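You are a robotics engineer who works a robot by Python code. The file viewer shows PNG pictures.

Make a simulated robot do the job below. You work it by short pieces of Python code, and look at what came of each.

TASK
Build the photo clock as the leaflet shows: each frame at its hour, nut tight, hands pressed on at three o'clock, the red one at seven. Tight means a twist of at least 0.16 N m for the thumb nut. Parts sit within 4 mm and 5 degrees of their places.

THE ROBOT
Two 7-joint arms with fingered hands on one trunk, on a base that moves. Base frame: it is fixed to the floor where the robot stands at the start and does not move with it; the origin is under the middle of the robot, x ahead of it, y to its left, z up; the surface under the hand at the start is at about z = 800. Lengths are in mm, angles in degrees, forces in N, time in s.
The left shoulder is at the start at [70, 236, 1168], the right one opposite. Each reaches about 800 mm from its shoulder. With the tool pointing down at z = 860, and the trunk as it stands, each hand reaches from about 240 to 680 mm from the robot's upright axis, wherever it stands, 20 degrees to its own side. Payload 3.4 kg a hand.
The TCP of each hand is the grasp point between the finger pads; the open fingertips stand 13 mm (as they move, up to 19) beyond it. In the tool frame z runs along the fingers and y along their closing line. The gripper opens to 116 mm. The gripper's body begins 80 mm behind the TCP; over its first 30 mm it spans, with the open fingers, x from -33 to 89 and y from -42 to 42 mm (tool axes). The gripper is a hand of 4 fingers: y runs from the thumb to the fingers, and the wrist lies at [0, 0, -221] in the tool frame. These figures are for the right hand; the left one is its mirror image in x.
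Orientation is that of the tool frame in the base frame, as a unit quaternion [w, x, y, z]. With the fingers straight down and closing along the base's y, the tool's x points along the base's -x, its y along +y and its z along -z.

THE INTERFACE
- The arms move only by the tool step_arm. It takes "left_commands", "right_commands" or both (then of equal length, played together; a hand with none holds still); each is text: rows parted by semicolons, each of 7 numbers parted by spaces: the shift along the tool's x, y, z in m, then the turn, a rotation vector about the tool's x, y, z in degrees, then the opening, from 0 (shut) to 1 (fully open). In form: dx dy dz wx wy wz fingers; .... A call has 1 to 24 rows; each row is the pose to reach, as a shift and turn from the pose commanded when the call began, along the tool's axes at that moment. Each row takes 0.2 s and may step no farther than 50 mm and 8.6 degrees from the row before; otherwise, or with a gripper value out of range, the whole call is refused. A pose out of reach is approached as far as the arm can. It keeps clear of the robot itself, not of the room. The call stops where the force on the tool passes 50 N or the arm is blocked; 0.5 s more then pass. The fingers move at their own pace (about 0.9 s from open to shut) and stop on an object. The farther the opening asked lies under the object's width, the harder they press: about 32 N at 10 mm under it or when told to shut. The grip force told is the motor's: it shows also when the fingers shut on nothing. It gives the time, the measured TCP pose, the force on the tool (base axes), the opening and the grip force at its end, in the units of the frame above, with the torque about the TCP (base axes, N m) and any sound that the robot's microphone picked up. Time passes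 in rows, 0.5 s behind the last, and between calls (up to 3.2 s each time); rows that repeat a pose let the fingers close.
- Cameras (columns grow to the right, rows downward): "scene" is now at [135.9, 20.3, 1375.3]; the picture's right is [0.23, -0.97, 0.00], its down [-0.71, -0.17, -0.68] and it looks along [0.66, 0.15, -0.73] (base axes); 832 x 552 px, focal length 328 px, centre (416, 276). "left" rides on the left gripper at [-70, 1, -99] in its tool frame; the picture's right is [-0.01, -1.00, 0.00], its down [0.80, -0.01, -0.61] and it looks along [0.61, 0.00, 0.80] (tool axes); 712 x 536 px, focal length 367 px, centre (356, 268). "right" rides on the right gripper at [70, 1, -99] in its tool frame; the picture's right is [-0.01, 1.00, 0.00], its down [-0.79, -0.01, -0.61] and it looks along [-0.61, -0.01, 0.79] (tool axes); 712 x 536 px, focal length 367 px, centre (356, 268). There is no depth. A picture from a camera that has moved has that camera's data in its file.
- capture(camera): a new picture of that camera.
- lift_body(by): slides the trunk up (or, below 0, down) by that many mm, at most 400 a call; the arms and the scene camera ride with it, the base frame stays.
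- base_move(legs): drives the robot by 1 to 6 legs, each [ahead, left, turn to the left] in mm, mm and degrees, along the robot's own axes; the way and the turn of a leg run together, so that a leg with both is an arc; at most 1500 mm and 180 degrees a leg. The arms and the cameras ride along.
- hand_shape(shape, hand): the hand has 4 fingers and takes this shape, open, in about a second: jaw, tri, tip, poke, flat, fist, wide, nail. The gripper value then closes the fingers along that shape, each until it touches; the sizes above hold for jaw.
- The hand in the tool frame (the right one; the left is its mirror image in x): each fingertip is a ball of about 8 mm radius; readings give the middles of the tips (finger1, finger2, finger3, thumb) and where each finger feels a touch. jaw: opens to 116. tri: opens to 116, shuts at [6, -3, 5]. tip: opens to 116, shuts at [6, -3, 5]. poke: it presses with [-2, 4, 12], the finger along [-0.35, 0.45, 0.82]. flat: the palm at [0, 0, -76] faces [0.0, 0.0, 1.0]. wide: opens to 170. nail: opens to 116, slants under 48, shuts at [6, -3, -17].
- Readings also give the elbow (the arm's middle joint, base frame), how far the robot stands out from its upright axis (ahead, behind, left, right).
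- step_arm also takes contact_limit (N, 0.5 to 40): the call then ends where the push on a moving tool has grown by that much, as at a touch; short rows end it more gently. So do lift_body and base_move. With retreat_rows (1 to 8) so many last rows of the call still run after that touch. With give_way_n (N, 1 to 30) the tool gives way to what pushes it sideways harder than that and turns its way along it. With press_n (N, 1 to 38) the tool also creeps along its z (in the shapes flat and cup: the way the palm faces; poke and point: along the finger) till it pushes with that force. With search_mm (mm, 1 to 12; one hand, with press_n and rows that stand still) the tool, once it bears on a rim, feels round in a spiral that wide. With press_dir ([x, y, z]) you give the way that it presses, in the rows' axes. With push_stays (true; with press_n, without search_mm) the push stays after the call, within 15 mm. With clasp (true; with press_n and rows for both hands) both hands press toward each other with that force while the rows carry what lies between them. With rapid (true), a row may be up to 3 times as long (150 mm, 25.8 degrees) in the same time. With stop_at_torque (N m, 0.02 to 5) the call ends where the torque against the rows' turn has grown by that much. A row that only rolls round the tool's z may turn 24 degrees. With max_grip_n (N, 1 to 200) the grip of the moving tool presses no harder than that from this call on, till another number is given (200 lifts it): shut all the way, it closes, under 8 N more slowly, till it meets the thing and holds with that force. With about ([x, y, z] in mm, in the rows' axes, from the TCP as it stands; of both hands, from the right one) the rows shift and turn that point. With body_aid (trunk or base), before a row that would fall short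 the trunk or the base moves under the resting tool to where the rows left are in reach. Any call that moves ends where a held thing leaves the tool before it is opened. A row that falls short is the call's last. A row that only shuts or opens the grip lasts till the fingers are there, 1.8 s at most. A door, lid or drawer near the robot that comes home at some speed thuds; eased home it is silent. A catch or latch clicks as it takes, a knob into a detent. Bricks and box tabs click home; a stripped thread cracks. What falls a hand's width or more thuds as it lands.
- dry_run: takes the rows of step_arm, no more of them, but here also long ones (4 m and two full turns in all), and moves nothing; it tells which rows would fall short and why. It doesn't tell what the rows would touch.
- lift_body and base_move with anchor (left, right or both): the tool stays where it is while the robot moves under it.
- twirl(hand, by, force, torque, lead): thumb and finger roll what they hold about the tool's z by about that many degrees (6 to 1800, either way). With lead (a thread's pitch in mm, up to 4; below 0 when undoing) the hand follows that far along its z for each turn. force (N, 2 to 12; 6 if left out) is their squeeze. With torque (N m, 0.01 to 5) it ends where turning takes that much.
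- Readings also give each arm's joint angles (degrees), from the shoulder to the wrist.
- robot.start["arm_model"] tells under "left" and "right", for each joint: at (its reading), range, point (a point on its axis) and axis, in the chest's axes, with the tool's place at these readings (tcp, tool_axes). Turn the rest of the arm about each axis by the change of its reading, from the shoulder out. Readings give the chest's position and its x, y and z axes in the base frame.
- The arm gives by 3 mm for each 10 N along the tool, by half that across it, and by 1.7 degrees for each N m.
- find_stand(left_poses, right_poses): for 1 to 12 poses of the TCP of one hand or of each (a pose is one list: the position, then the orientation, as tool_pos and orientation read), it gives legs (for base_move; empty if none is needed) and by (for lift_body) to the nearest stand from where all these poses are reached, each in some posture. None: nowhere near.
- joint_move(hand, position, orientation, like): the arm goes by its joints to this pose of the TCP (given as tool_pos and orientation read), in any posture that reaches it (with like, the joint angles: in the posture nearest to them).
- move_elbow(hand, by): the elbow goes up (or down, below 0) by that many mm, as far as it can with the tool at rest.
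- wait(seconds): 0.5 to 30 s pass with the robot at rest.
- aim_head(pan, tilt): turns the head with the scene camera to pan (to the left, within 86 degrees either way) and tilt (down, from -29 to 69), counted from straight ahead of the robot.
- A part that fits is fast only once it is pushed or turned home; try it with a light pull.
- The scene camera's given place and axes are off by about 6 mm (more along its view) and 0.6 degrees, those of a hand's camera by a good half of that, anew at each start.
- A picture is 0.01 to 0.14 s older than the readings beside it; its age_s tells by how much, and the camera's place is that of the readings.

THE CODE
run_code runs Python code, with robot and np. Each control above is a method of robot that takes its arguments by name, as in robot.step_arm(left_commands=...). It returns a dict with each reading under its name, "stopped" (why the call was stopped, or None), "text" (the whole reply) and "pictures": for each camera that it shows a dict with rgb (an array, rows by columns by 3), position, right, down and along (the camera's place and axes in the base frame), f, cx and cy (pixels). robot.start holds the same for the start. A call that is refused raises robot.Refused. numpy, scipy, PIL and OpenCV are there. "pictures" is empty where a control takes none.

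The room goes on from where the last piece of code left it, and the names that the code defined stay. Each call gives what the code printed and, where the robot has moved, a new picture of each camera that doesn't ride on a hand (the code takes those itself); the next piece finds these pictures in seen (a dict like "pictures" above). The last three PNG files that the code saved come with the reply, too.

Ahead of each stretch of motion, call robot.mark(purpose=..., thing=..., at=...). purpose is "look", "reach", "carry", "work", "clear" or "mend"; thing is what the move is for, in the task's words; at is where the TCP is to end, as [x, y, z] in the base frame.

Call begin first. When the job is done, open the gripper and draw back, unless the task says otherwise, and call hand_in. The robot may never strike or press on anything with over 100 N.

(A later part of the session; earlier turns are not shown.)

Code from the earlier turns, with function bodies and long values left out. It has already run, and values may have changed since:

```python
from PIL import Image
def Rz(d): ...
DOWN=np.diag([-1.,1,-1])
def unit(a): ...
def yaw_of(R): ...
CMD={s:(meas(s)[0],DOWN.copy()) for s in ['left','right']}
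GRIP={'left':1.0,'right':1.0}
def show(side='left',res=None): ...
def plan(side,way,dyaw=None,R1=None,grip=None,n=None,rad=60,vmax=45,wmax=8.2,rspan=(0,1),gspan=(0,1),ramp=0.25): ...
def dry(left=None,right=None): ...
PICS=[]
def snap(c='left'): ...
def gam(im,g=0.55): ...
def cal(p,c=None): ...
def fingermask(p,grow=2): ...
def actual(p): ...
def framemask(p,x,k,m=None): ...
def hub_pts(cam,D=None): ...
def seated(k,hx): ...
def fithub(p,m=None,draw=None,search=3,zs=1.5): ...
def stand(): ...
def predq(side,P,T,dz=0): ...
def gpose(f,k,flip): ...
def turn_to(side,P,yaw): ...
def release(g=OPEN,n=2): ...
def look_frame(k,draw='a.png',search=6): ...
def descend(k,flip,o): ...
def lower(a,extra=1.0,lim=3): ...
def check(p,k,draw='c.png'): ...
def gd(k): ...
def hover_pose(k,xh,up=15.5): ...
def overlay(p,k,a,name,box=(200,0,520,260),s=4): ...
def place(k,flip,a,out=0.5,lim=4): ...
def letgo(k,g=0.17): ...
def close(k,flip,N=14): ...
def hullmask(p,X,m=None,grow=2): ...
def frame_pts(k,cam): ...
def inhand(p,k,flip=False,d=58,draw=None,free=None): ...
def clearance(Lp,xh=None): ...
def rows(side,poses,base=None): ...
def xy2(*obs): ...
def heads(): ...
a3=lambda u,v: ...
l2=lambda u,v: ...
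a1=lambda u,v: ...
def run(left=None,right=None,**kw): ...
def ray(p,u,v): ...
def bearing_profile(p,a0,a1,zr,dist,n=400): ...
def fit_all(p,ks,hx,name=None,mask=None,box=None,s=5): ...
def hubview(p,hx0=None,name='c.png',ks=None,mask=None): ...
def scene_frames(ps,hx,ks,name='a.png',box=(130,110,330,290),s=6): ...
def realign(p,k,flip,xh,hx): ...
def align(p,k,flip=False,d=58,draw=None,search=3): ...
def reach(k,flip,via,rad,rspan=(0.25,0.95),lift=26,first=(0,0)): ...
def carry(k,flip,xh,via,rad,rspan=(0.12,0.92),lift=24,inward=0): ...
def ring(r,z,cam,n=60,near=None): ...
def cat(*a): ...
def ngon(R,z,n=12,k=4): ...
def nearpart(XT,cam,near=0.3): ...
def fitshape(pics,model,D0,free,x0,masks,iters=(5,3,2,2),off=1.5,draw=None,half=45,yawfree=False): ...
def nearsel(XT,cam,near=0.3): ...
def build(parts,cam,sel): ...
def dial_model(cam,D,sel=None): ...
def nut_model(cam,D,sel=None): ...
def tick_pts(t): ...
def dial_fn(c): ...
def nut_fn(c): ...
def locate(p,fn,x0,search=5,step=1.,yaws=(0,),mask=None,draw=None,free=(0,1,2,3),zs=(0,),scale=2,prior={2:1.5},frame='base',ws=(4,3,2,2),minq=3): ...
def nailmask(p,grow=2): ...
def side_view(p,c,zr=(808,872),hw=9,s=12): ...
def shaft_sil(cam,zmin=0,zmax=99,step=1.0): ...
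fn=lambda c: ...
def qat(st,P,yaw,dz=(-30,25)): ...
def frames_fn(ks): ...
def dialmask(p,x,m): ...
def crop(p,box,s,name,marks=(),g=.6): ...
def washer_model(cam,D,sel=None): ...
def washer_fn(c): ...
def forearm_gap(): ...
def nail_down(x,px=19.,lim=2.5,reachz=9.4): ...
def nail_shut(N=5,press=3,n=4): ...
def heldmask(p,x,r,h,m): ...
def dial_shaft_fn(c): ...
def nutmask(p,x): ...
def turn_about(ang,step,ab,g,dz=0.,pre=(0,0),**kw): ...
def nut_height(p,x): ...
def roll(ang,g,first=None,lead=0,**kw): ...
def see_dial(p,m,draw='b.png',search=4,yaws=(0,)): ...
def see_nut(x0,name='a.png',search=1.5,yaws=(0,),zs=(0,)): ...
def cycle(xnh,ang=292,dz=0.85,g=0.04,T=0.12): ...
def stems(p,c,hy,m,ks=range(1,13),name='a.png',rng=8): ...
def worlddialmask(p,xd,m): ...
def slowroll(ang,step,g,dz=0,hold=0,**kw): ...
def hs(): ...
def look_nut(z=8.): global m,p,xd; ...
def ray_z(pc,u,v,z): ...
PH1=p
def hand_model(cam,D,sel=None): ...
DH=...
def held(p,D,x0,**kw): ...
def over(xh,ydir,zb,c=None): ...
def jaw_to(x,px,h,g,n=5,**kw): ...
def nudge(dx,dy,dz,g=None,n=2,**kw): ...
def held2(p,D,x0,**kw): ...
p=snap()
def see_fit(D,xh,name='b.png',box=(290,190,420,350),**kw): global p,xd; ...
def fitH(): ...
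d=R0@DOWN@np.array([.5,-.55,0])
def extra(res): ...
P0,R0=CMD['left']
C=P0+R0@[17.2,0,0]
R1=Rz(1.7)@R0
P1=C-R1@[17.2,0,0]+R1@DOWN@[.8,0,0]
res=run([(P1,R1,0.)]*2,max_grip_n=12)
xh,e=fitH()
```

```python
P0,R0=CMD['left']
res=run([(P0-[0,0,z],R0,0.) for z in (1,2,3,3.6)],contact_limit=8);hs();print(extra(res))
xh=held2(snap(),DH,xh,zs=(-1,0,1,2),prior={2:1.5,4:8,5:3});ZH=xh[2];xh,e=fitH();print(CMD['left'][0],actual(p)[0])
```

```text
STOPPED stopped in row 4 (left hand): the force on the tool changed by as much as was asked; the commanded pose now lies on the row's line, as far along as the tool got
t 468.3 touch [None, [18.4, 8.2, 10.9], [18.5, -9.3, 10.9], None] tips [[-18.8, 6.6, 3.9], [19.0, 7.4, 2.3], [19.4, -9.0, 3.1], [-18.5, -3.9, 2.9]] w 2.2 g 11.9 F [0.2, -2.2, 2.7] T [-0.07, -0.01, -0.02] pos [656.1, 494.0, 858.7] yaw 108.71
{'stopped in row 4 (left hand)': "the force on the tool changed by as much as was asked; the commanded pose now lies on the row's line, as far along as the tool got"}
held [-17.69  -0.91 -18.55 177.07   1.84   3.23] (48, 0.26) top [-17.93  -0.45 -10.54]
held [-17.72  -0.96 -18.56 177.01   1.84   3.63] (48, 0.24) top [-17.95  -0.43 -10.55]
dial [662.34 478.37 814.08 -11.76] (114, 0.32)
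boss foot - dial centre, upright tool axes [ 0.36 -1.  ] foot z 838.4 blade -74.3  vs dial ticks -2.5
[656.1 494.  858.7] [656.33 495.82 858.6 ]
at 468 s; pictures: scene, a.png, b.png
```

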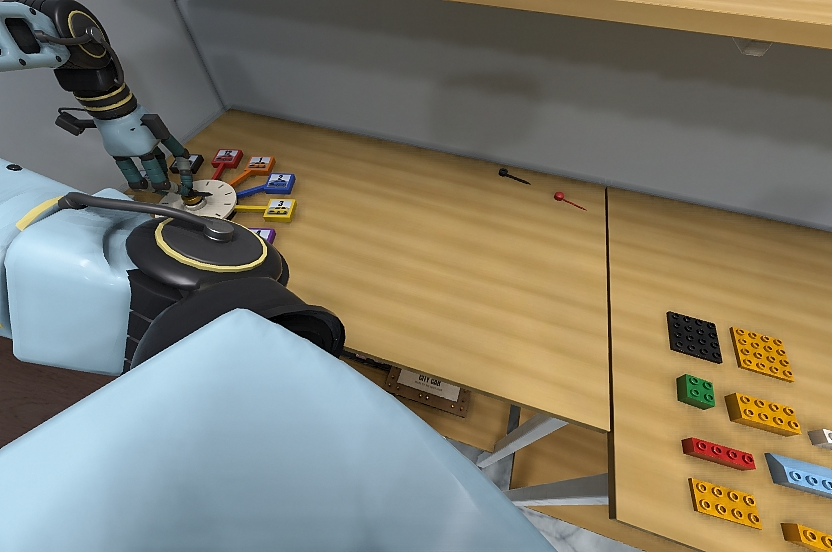

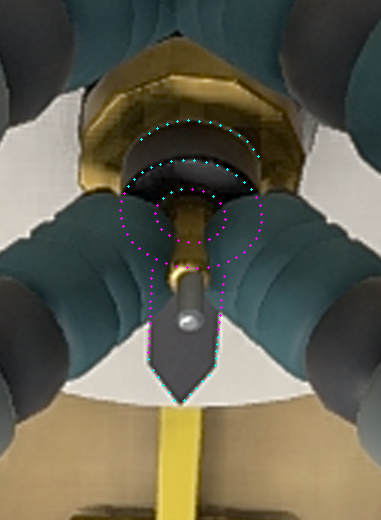

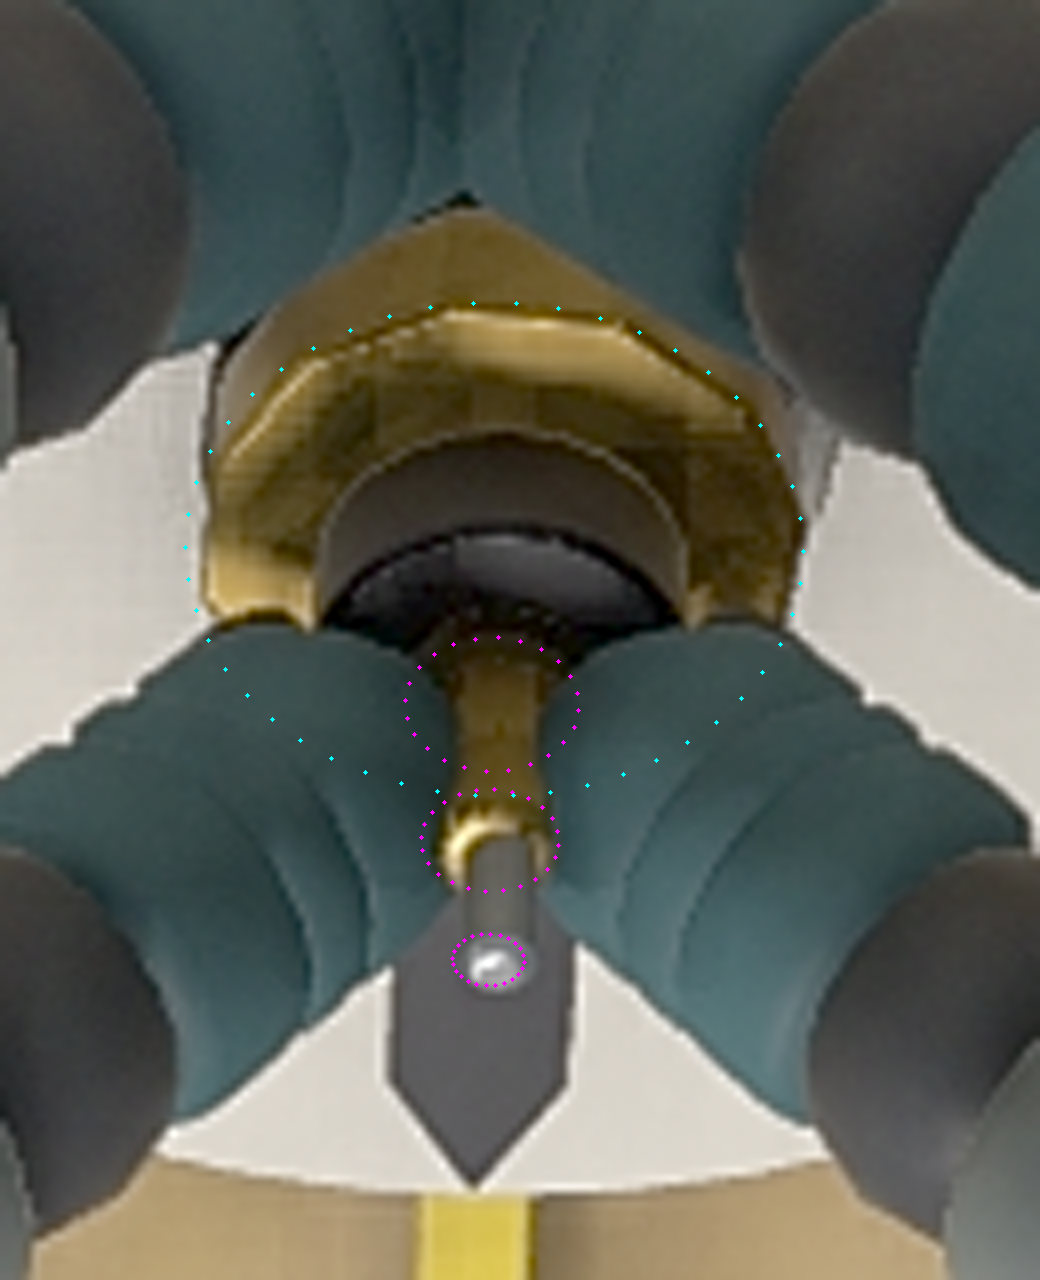

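```python
robot.mark(purpose='work',thing='short black hour hand (light pull to try it)',at=[656.,495.,854.])
P0,R0=CMD['left'];d=R0@DOWN@np.array([1.0,0,0]);d[2]=0;P1=P0+d-[0,0,3.6]
res=run([(P0,R0,.2),(P0+d-[0,0,1.5],R0,.2),(P1,R0,.2),(P1,R0,.2)],max_grip_n=3,contact_limit=4);hs()
res=run([(P1,R0,0.)],max_grip_n=3);hs()
xh=held2(snap(),DH,np.r_[-18.8,-.5,-14.5,177.3,2,1],zs=(-1,0,1,2),prior={2:1.5,4:8,5:3});ZH=xh[2];xh,e=fitH()
res=run([(P1+[0,0,z],R0,0.) for z in (.7,1.4)]);hs();print(extra(res))
xh=held2(snap(),DH,xh,zs=(-2,-1,0,1),prior={2:1.5,4:8,5:3});ZH=xh[2];xh,e=fitH()
```

```text
t 470.2 touch None tips [[-18.7, 19.8, 5.2], [18.7, 19.7, 5.4], [18.2, -19.8, 4.4], [-19.1, -18.7, 4.8]] w 22.9 g 0.0 F [-0.6, 0.1, 0.9] T [-0.01, 0.02, -0.01] pos [657.9, 496.2, 852.9] yaw 108.55
t 471.8 touch [None, [17.6, 8.3, 4.8], [19.0, -10.8, 5.0], None] tips [[-19.0, 5.9, 4.3], [19.1, 14.3, 4.9], [19.0, -16.3, 5.3], [-19.6, -6.1, 4.0]] w 2.5 g 2.4 F [1.1, 0.5, 0.2] T [-0.01, -0.02, 0.02] pos [657.8, 496.1, 852.8] yaw 108.55
held [-17.93  -0.75 -12.64 177.76   2.08   1.21] (86, 0.2) top [-18.21  -0.57  -4.62]
held [-17.94  -0.75 -12.64 177.76   2.07   1.24] (86, 0.21) top [-18.22  -0.57  -4.62]
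dial [663.26 478.09 813.51 -11.85] (113, 0.44)
boss foot - dial centre, upright tool axes [ 1.15 -0.51] foot z 838.9 blade -73.5  vs dial ticks -1.7
t 472.3 touch [None, [18.0, 7.7, 5.3], [19.9, -10.3, 5.2], None] tips [[-19.0, 5.9, 4.3], [19.1, 14.3, 4.9], [19.0, -16.3, 5.3], [-19.6, -6.1, 4.0]] w 2.1 g 2.8 F [0.6, -0.3, 0.0] T [0.0, -0.02, -0.01] pos [657.7, 496.1, 852.9] yaw 108.71
{}
held [-17.38  -0.7  -12.09 177.94   2.38   0.94] (86, 0.21) top [-17.71  -0.56  -4.07]
held [-17.36  -0.66 -12.09 178.02   2.37   0.77] (86, 0.21) top [-17.69  -0.54  -4.07]
dial [663.22 478.09 813.51 -11.85] (114, 0.42)
boss foot - dial centre, upright tool axes [ 1.74 -0.37] foot z 839.6 blade -73.2  vs dial ticks -1.4
at 472 s; pictures: scene, a.png, b.png
```

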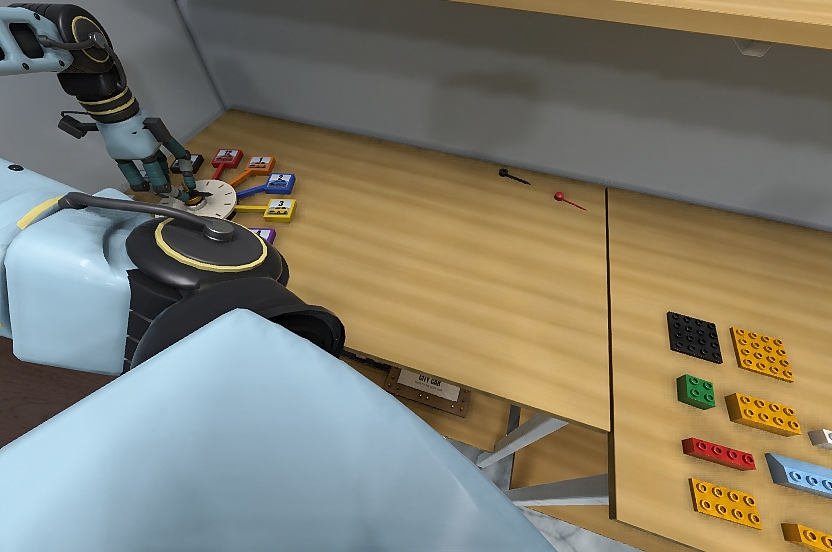

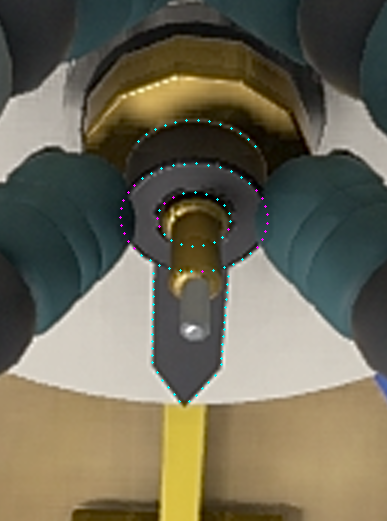

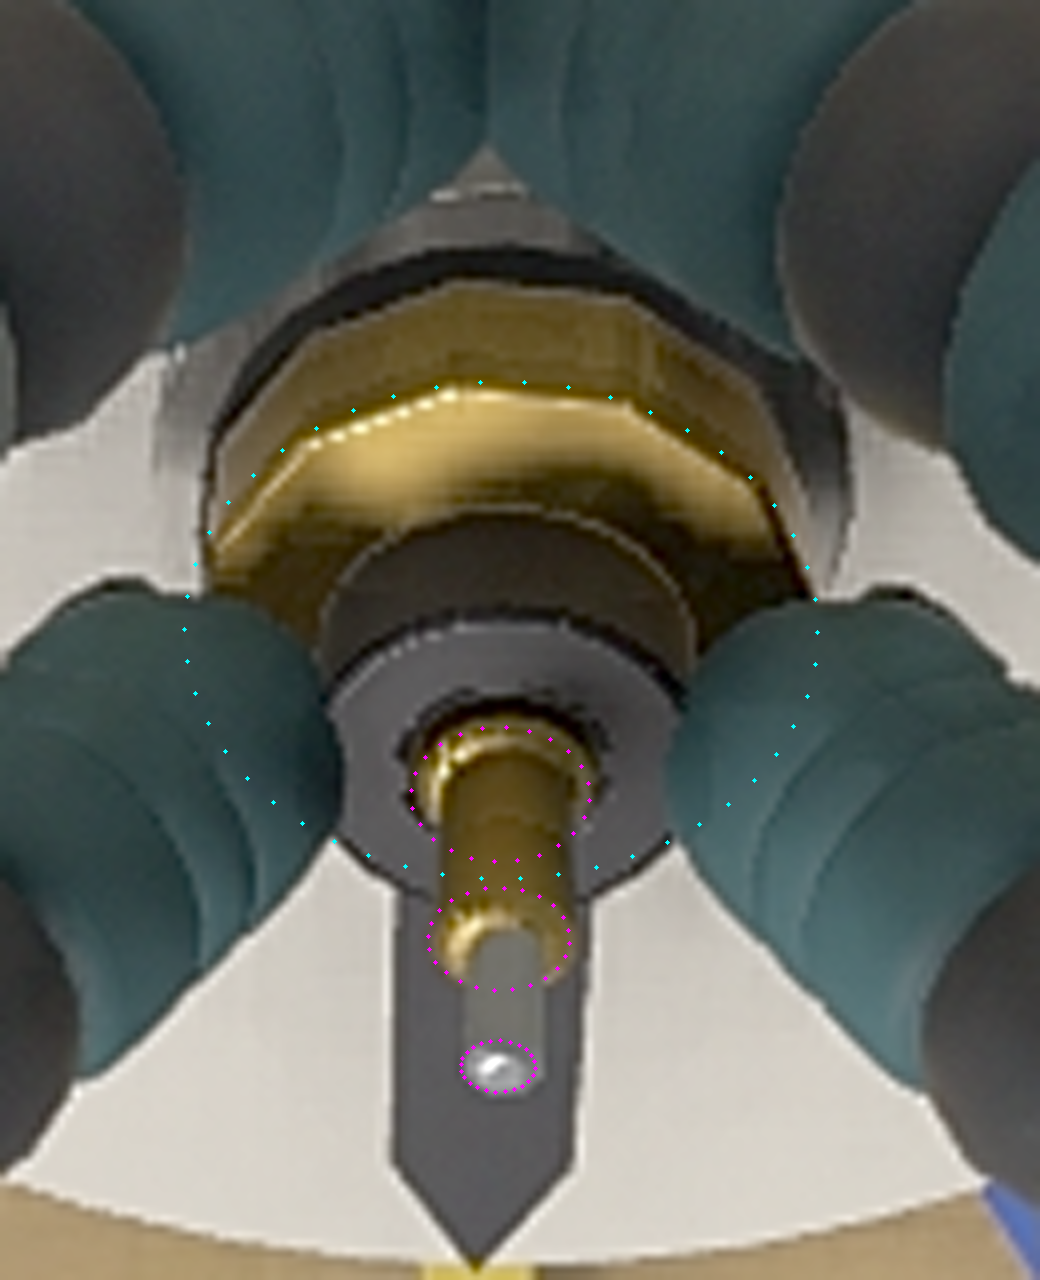

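```python
P0,R0=CMD['left']
res=run([(P0+[0,0,z],R0,0.) for z in (.8,1.6,2.4,3.2)],contact_limit=2);hs();print(extra(res))
xh=held2(snap(),DH,xh,zs=(-3,-2,-1,0,1),prior={2:1.5,4:8,5:3});ZH=xh[2];xh,e=fitH();print(actual(p)[0])
```

```text
STOPPED stopped in row 4 (left hand): the force on the tool changed by as much as was asked; the commanded pose now lies on the row's line, as far along as the tool got
t 473.6 touch [None, [17.9, 9.0, 5.8], [19.8, -8.6, 6.3], None] tips [[-19.0, 5.9, 4.3], [19.0, 14.9, 6.1], [18.5, -14.2, 4.8], [-19.6, -6.1, 4.0]] w 2.0 g 2.7 F [0.6, -0.1, -0.8] T [-0.02, -0.02, 0.06] pos [655.7, 495.5, 855.0] yaw 108.71
{'stopped in row 4 (left hand)': "the force on the tool changed by as much as was asked; the commanded pose now lies on the row's line, as far along as the tool got"}
held [-17.53  -0.83 -13.31 177.39   2.33   1.08] (86, 0.23) top [-17.85  -0.66  -5.29]
held [-17.54  -0.84 -13.31 177.36   2.32   1.16] (85, 0.23) top [-17.85  -0.67  -5.3 ]
dial [663.57 477.58 813.57 -11.87] (115, 0.42)
boss foot - dial centre, upright tool axes [ 1.71 -0.7 ] foot z 839.6 blade -73.9  vs dial ticks -2.0
[657.01 495.89 854.06]
at 474 s; pictures: scene, a.png, b.png
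```

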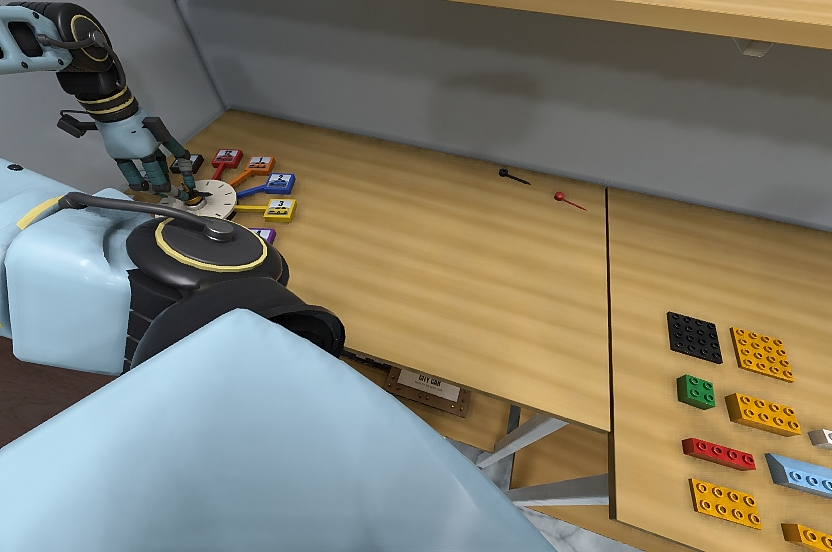

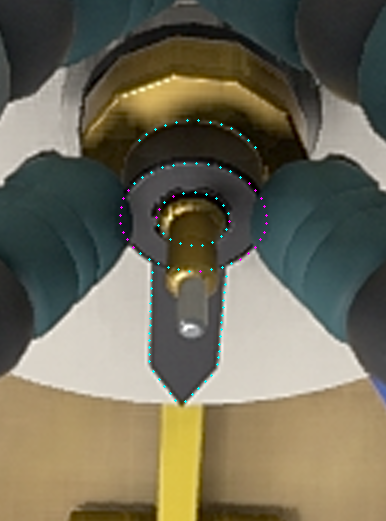

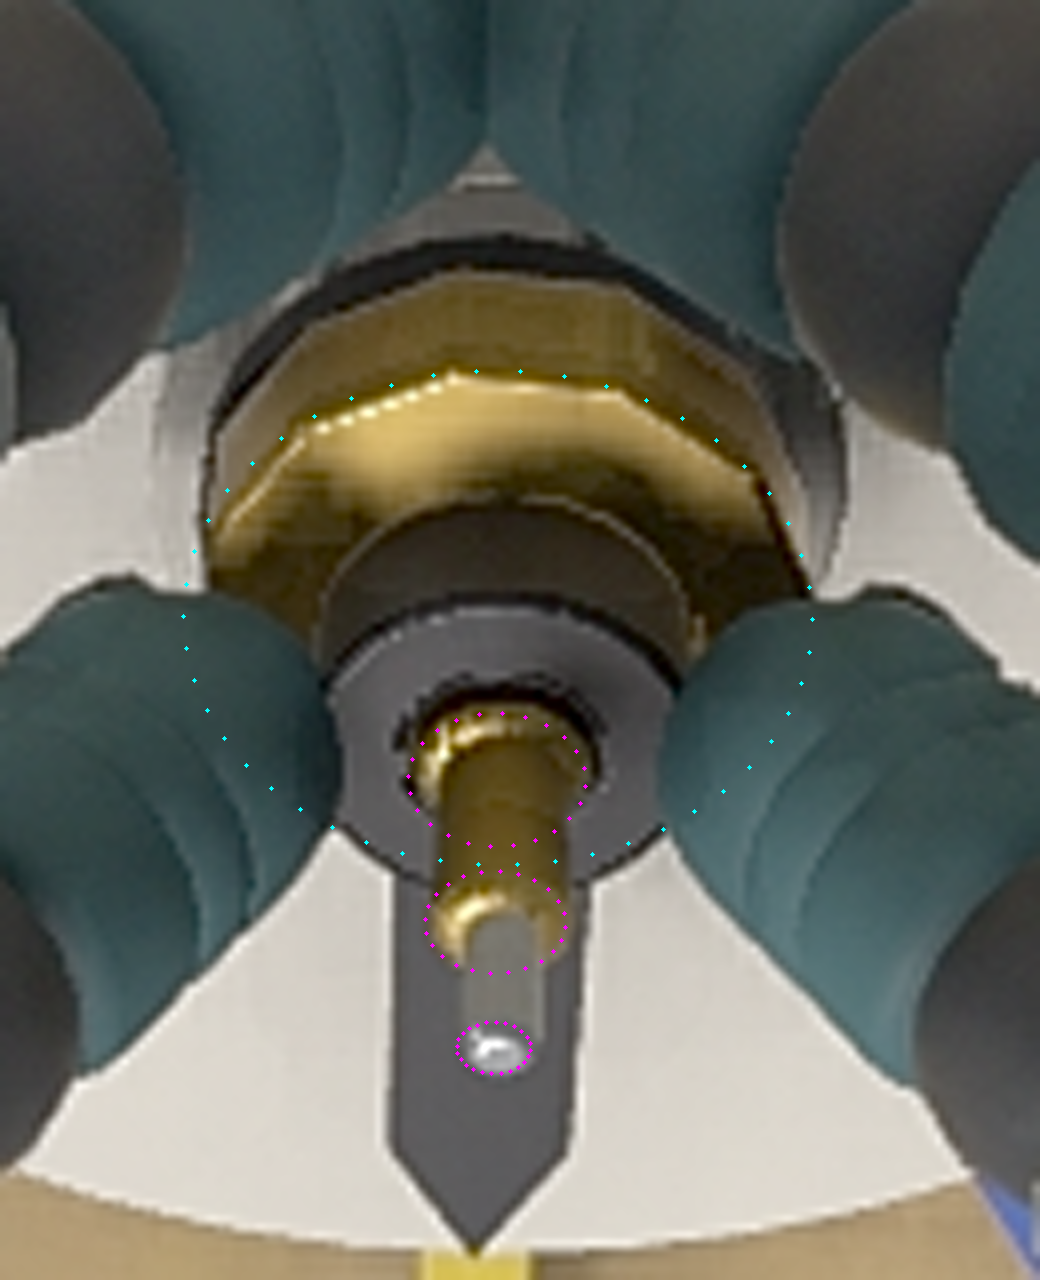

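```python
L=[(round(q['tool'][0][0],1),round(q['tool'][0][1]),round(q['tool'][0][2]),round(float(yaw_of(q['tool'][1]))%360),q['id'],round(float(q['tips'][1][1])),round(float(q['tips'][1][2]))) for q in PICS if q['cam']=='left']
for l in sorted(L)[::-1][:16]: print(l)
print([q['id'] for q in PICS if q['cam']=='scene'])
s=snap('scene');crop(s,(30,0,250,230),5,'a.png',g=.8)
MH=np.array([958.8,-37.2,800,-103.1]);DM=dict(DH,rh=3.3,w=3.5,L1=53.,L=62.)
x,i=locate(PH1,lambda c:hand_model(c,DM)[:2],MH,search=2,yaws=(-2,0,2),mask=nailmask(PH1),free=(0,1,3));print(x,i)
DM,xs=fitshape([cal(PH1)],hand_model,DM,['R','h','rh','w','L1','L'],x[:4],[nailmask(PH1)],iters=(3,2,2),draw='b.png',half=50,yawfree=True);MH=xs[0]
```

```text
(np.float64(940.8), 563, 829, 90, 59, 18, 3)
(np.float64(937.7), 566, 814, 91, 63, 9, 4)
(np.float64(936.3), 563, 816, 91, 64, 10, 4)
(np.float64(931.7), 565, 829, 91, 60, 30, 3)
(np.float64(928.5), 567, 816, 91, 62, 30, 3)
(np.float64(928.5), 567, 816, 91, 61, 30, 3)
(np.float64(922.3), 117, 812, 155, 131, 26, -17)
(np.float64(920.1), 119, 810, 155, 134, 17, -18)
(np.float64(919.5), 121, 792, 155, 133, 17, -18)
(np.float64(919.0), 121, 792, 155, 132, 26, -16)
(np.float64(916.9), 323, 833, 90, 112, 26, 5)
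(np.float64(915.4), 324, 820, 90, 113, 8, 1)
(np.float64(913.5), 566, 829, 90, 57, 17, 4)
(np.float64(908.3), 322, 837, 90, 115, 30, -11)
(np.float64(905.9), 309, 810, 48, 122, 5, -18)
(np.float64(905.9), 309, 810, 48, 121, 7, -18)
[0, 1, 3, 22, 52, 53, 55, 58, 81, 85, 87, 89, 97, 116, 123, 130, 157, 160, 175, 177, 178, 179, 180, 181, 182, 187, 188, 189, 190, 191, 192]
[ 959.6   -38.01  800.   -103.74    0.      0.  ] (45, 0.26)
{'R': 8.51, 'h': 8.11, 'rh': 3.11, 'w': 3.02, 'L1': -19096.61, 'L': 3445.31, 't': 2.0, 'hole': 1.0} [[959.5, -38.1, 800.0, -103.8]] [45] 0.15
at 474 s; pictures: a.png, b.png
```

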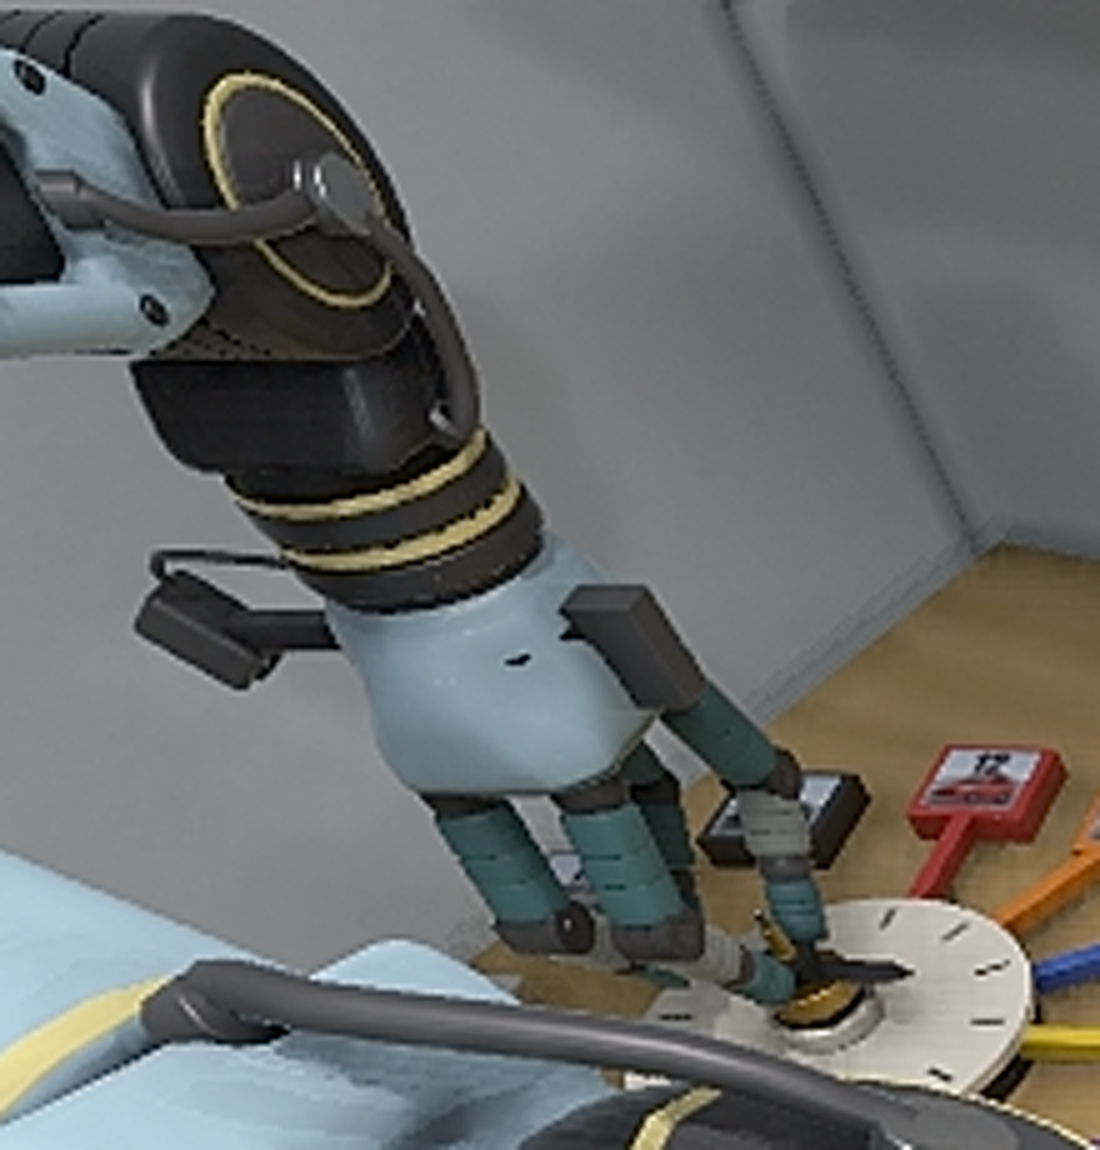

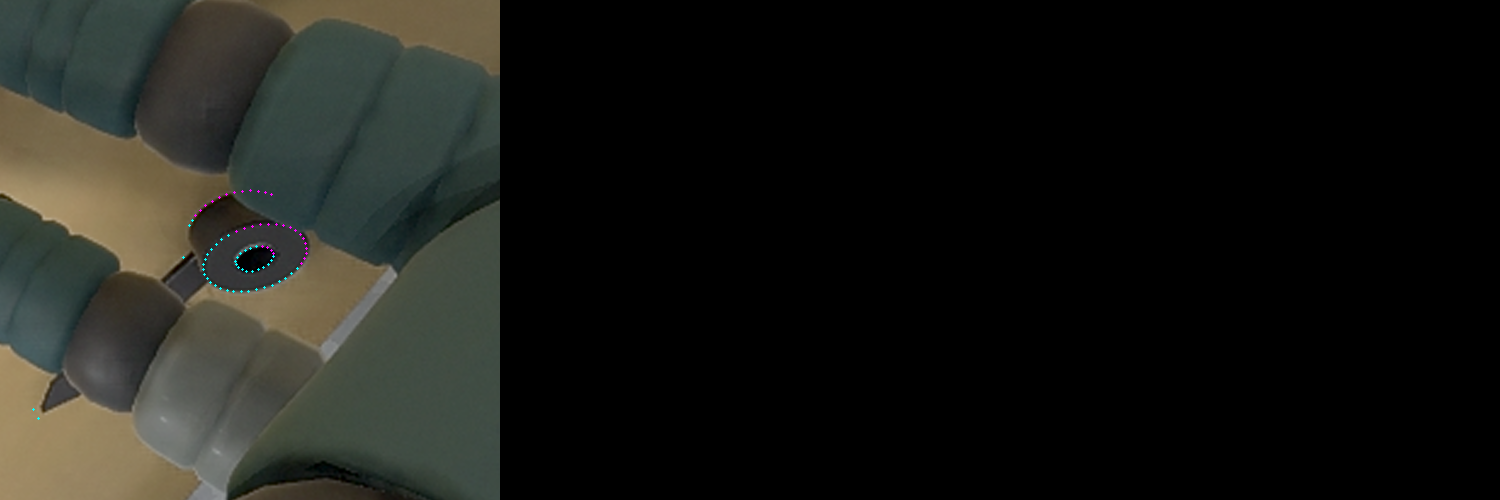

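```python
DM=dict(DH,rh=3.2,w=3.2,L1=53.,L=62.)
pcs=cal(s);Pa,Ra=actual(p)
def ray_tool(pc,u,v,axis,val,Pa,Ra):
    d=np.array(pc['along']+pc['right']*(u-pc['cx'])/pc['f']+pc['down']*(v-pc['cy'])/pc['f']);o=Ra.T@(pc['position']-Pa);d=Ra.T@d;return o+d*(val-o[axis])/d[axis]
print('cam in tool',Ra.T@(pcs['position']-Pa))
for nme,(u,v) in dict(a=(575,590),b=(648,586),c=(625,613),d=(560,613),e=(665,712),f=(705,690),boss=(815,965)).items():
    print(nme,[ray_tool(pcs,30+u/5,v/5,1,y,Pa,Ra).round(0).tolist() for y in (-12,0,12)])
# the views with the hand over the table give a second direction
for i in (130,123,116):
    q=PICS[i];print(i,PICS[i-1].get('tool',[None])[0],PICS[i+1].get('tool',[None])[0])
```

```text
cam in tool [ 409.07  453.18 -379.53]
a [[27.0, -12.0, -120.0], [37.0, 0.0, -127.0], [47.0, 12.0, -133.0]]
b [[48.0, -12.0, -121.0], [58.0, 0.0, -128.0], [67.0, 12.0, -134.0]]
c [[37.0, -12.0, -113.0], [46.0, 0.0, -120.0], [56.0, 12.0, -127.0]]
d [[18.0, -12.0, -113.0], [28.0, 0.0, -120.0], [38.0, 12.0, -127.0]]
e [[29.0, -12.0, -81.0], [38.0, 0.0, -89.0], [48.0, 12.0, -97.0]]
f [[45.0, -12.0, -88.0], [55.0, 0.0, -96.0], [64.0, 12.0, -104.0]]
boss [[20.0, -12.0, 19.0], [30.0, 0.0, 8.0], [40.0, 12.0, -2.0]]
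130 [648.8 466.  870.6] [922.3 117.3 811.8]
123 [905.9 309.2 809.8] [698.5 371.  875.1]
116 [908.3 322.5 837.2] [905.2 309.4 817.7]
at 474 s; pictures: none, as the robot has not moved
```

```python
P0,R0=CMD['left'];y0=yaw_of(R0);PHI=200.
T=np.r_[MH[:2]+19.2*unit(PHI)-[8,0],824.]
g0=GRIP['left'];GRIP['left']=0.22
Lp=plan('left',[P0+[0,0,28],np.r_[P0[:2]+unit(-66)*70,884],[735,335,845],[850,70,832],[905,-25,827],T],dyaw=PHI-y0,grip=0.22,rad=16,vmax=44,rspan=(0.2,0.85))
GRIP['left']=g0
print(len(Lp));print(np.array([np.r_[a[0],yaw_of(a[1])%360] for a in Lp]).round(1));print(clearance(Lp[2:]))
print(dry(left=Lp+[(np.r_[T[:2]+[9,0],813],Lp[-1][1],.22)]))
```

```text
19
[[655.7 495.5 865.3 108.7]
 [659.7 486.6 882.4 108.7]
 [672.2 458.5 883.6 108.7]
 [687.7 425.  881.  109.1]
 [705.3 391.5 867.8 114.6]
 [722.9 357.9 854.3 122.6]
 [740.2 323.  844.5 130.6]
 [756.2 286.1 842.6 138.6]
 [772.3 249.2 840.8 146.6]
 [788.3 212.2 839.  154.7]
 [804.3 175.3 837.2 162.7]
 [820.3 138.3 835.4 170.7]
 [836.4 101.4 833.5 178.7]
 [853.2  64.8 831.7 186.8]
 [873.1  30.2 829.9 194.7]
 [891.6  -1.8 828.2 199.7]
 [909.  -26.6 826.6 200. ]
 [925.5 -39.2 824.8 200. ]
 [933.5 -44.7 824.  200. ]]
('shaft 3 shelf 12 ymax 553', np.float64(3.371405589894607))
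every row is in reach
left fingertips at the last pose, as now bent (base frame): [[929.0, -56.0, 806.0], [967.0, -51.0, 805.0], [957.0, -23.0, 806.0], [924.0, -45.0, 806.0]]
at 474 s; pictures: scene
```

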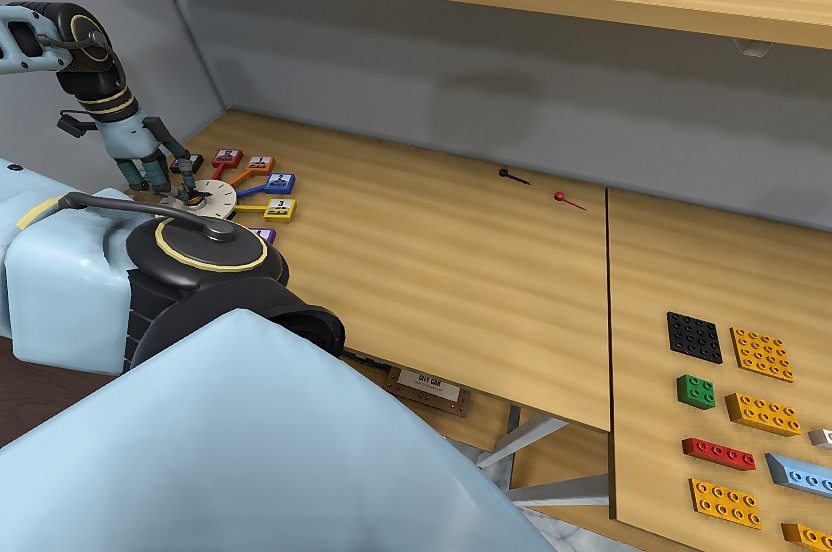

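```python
T[2]=829.
GRIP['left']=0.22
Lp=plan('left',[P0+[0,0,29],np.r_[P0[:2]+unit(-66)*70,884],[733,338,844],[850,70,833],[905,-25,830],T],dyaw=PHI-y0,grip=0.22,rad=16,vmax=44,rspan=(0.2,0.85))
GRIP['left']=g0
robot.mark(purpose='clear',thing='short black hour hand',at=[656.,495.,884.])
res=run([(P0,R0,0.22)]);hs()
robot.mark(purpose='reach',thing='long black minute hand',at=[941.5,-44.7,814.5])
res=run(Lp);hs();show('left');print(extra(res))
p=snap();PM1=p;Image.fromarray(gam(p['rgb'],.7)).resize((1424,1072),Image.BICUBIC).save('b.png')
x,i=locate(p,lambda c:hand_model(c,DM)[:2],MH,search=4,yaws=(-2,0,2),mask=fingermask(p),draw='a.png',prior={2:1.});print(x,i,actual(p)[0])
```

```text
t 474.6 touch None tips [[-19.3, 21.3, 3.7], [19.1, 21.5, 3.5], [19.0, -20.5, 3.6], [-19.5, -21.1, 3.7]] w 26.3 g 0.1 F [-0.7, 0.0, 0.5] T [-0.01, 0.02, 0.0] pos [656.2, 495.6, 855.3] yaw 108.64
t 480.1 touch None tips [[-19.3, 21.3, 3.7], [19.1, 21.5, 3.5], [19.0, -20.5, 3.6], [-19.5, -21.1, 3.7]] w 27.1 g 0.0 F [-0.3, 0.2, 0.0] T [0.0, 0.02, 0.01] pos [935.8, -46.5, 825.1] yaw -159.85
t 480.1 stopped: None | pos [935.8 -46.5 825.1] yaw -159.85 tilt 0.57 F [-0.3, 0.2, 0.0] T [0.0, 0.02, 0.01] w 27.1 g 0.0
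   q [84.3, 36.5, -76.4, 51.3, -100.6, 94.9, 153.8] elbow [694.2, 143.8, 1025.8] chest [242.5, -34.2, 1043.2] tips [[-19.3, 21.3, 3.7], [19.1, 21.5, 3.5], [19.0, -20.5, 3.6], [-19.5, -21.1, 3.7]]
    {"left joints allow a turn about the tool's z of": [320.0, -20.0]}
{}
[ 958.44  -38.13  801.12 -104.6     0.      0.  ] (88, 0.23) [936.41 -45.47 825.85]
at 480 s; pictures: scene, b.png, a.png
```

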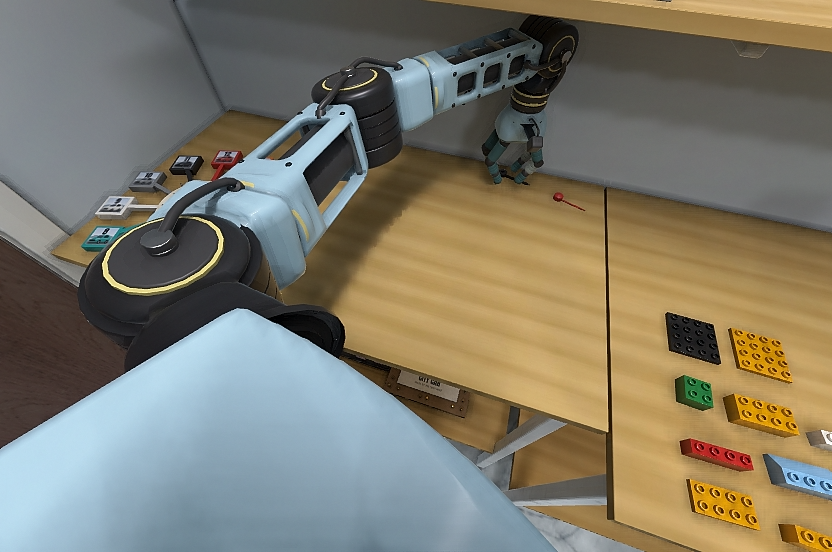

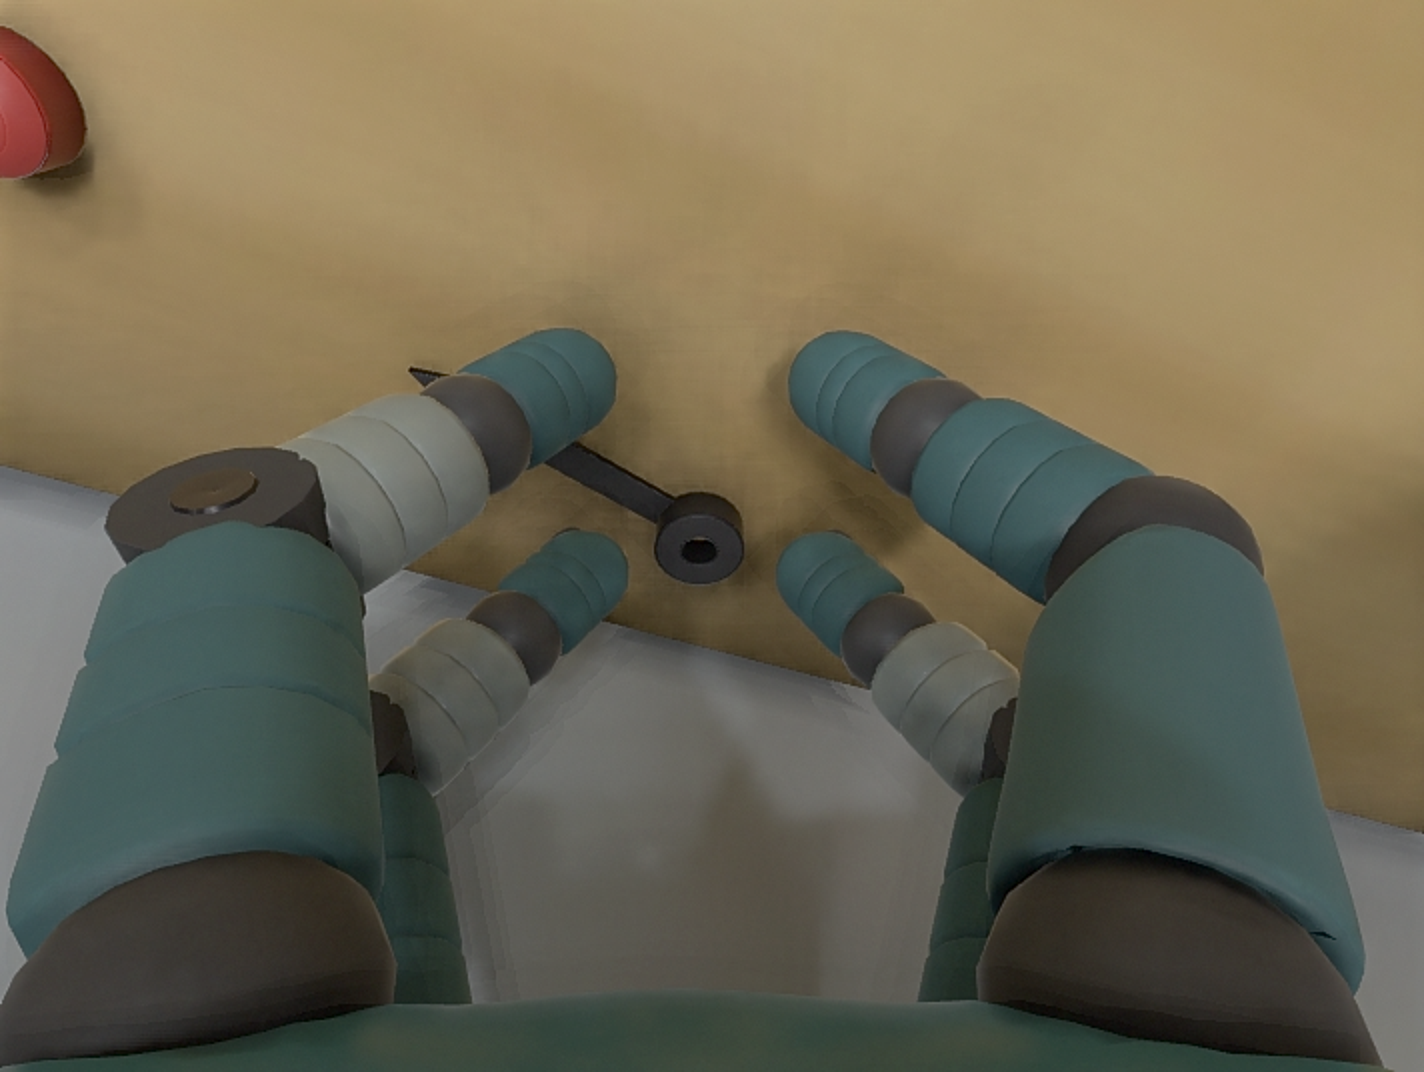

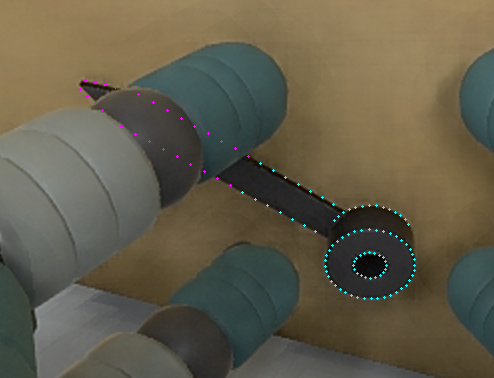

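```python
pc=cal(p);print('wall foot',ray_z(pc,350,322,x[2]).round(1),ray_z(pc,30,240,x[2]).round(1),ray_z(pc,700,413,x[2]).round(1))
DM2,xs=fitshape([pc],hand_model,DM,['w'],np.r_[x[:4]],[fingermask(p,1)],iters=(2,2),yawfree=True);DM=dict(DM,w=DM2['w']);MH=x[:4]
res=jaw_to(MH,19.2,15.3,0.22,n=4,contact_limit=2.5);hs()
p=snap();xh=held2(p,DM,np.r_[-19.2,0,-15.3,55.3,0,0],search=3,zs=(-2,-1,0,1,2),free=(0,1,2,3),prior={2:3})
crop(p,(180,150,420,350),5,'b.png')
```

```text
wall foot [990.8 -26.2 801.1] [ 991.2 -158.3  801.1] [991.2 198.  801.1]
{'R': 8.72, 'h': 8.03, 'rh': 3.2, 'w': 3.24, 'L1': 53.0, 'L': 62.0, 't': 2.0, 'hole': 1.0} [[958.5, -38.1, 801.0, -104.6]] [89] 0.21
t 481.6 touch None tips [[-19.3, 21.3, 3.7], [19.1, 21.5, 3.5], [19.0, -20.5, 3.6], [-19.5, -21.1, 3.7]] w 27.1 g 0.0 F [-0.5, -0.3, 0.1] T [0.05, 0.02, 0.02] pos [940.0, -44.5, 817.6] yaw -159.85
held [-18.64   1.53 -17.05  55.7    0.     0.  ] (91, 0.21) top [-18.64   1.53  -9.03]
at 482 s; pictures: scene, a.png, b.png
```

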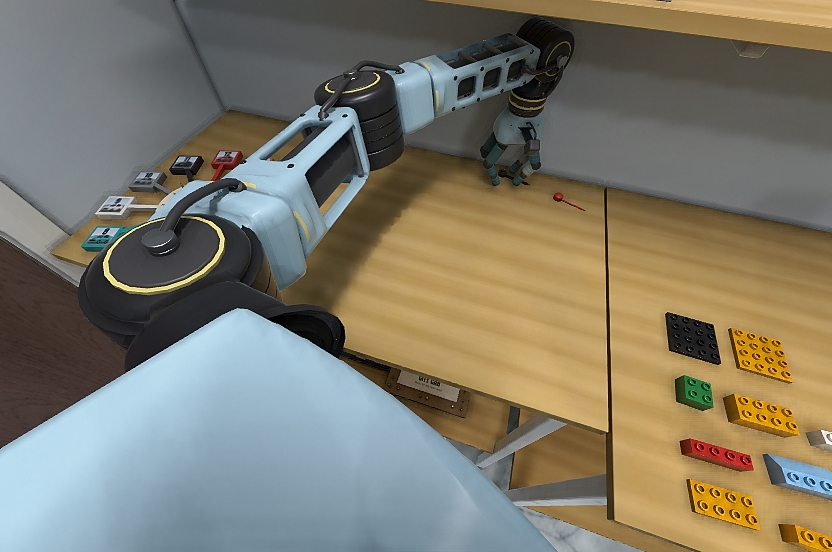

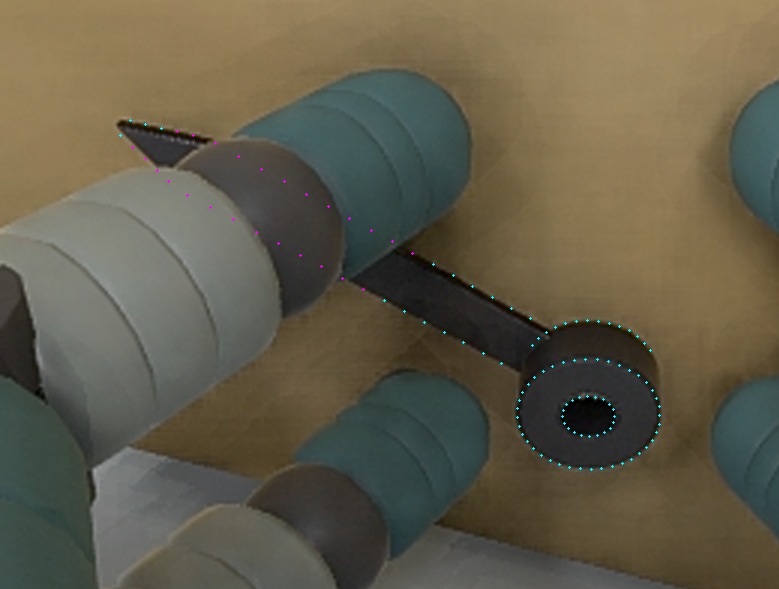

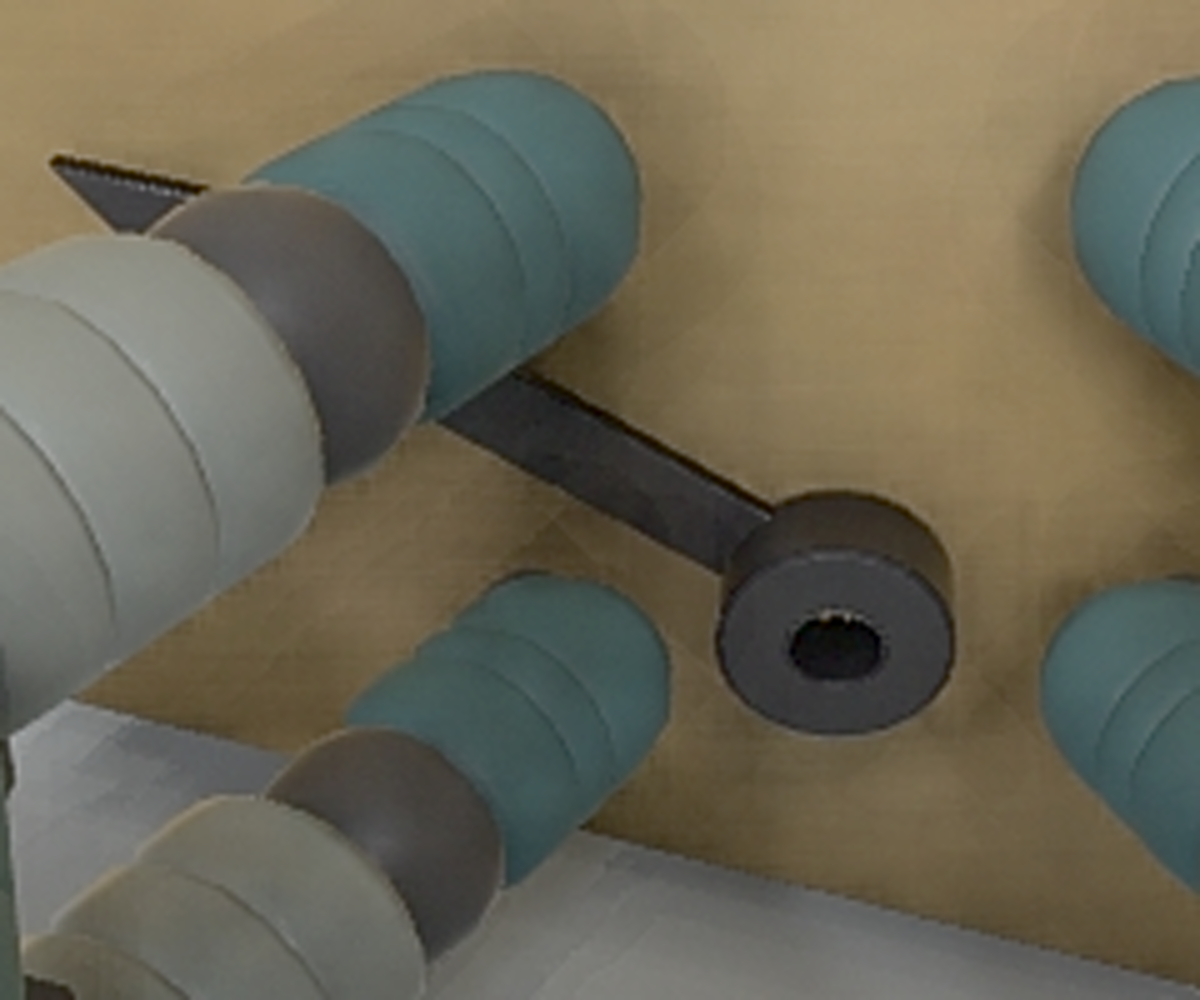

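```python
res=nudge(xh[0]+19.2,xh[1]-0.1,-2.7,n=2,contact_limit=2.5);hs()
p=snap();xh=held2(p,DM,np.r_[-19.2,0,-14.5,55.6,0,0],search=2,zs=(-2,-1,0,1,2),free=(0,1,2,3),prior={2:3})
crop(p,(180,150,420,350),5,'b.png')
```

```text
t 482.5 touch None tips [[-19.3, 21.3, 3.7], [19.1, 21.5, 3.5], [19.0, -20.5, 3.6], [-19.5, -21.1, 3.7]] w 27.1 g 0.0 F [0.1, 0.6, 1.1] T [-0.01, 0.01, 0.02] pos [940.1, -44.7, 815.3] yaw -159.85
held [-19.3    1.31 -14.76  55.72   0.     0.  ] (90, 0.23) top [-19.3    1.31  -6.73]
at 483 s; pictures: scene, a.png, b.png
```

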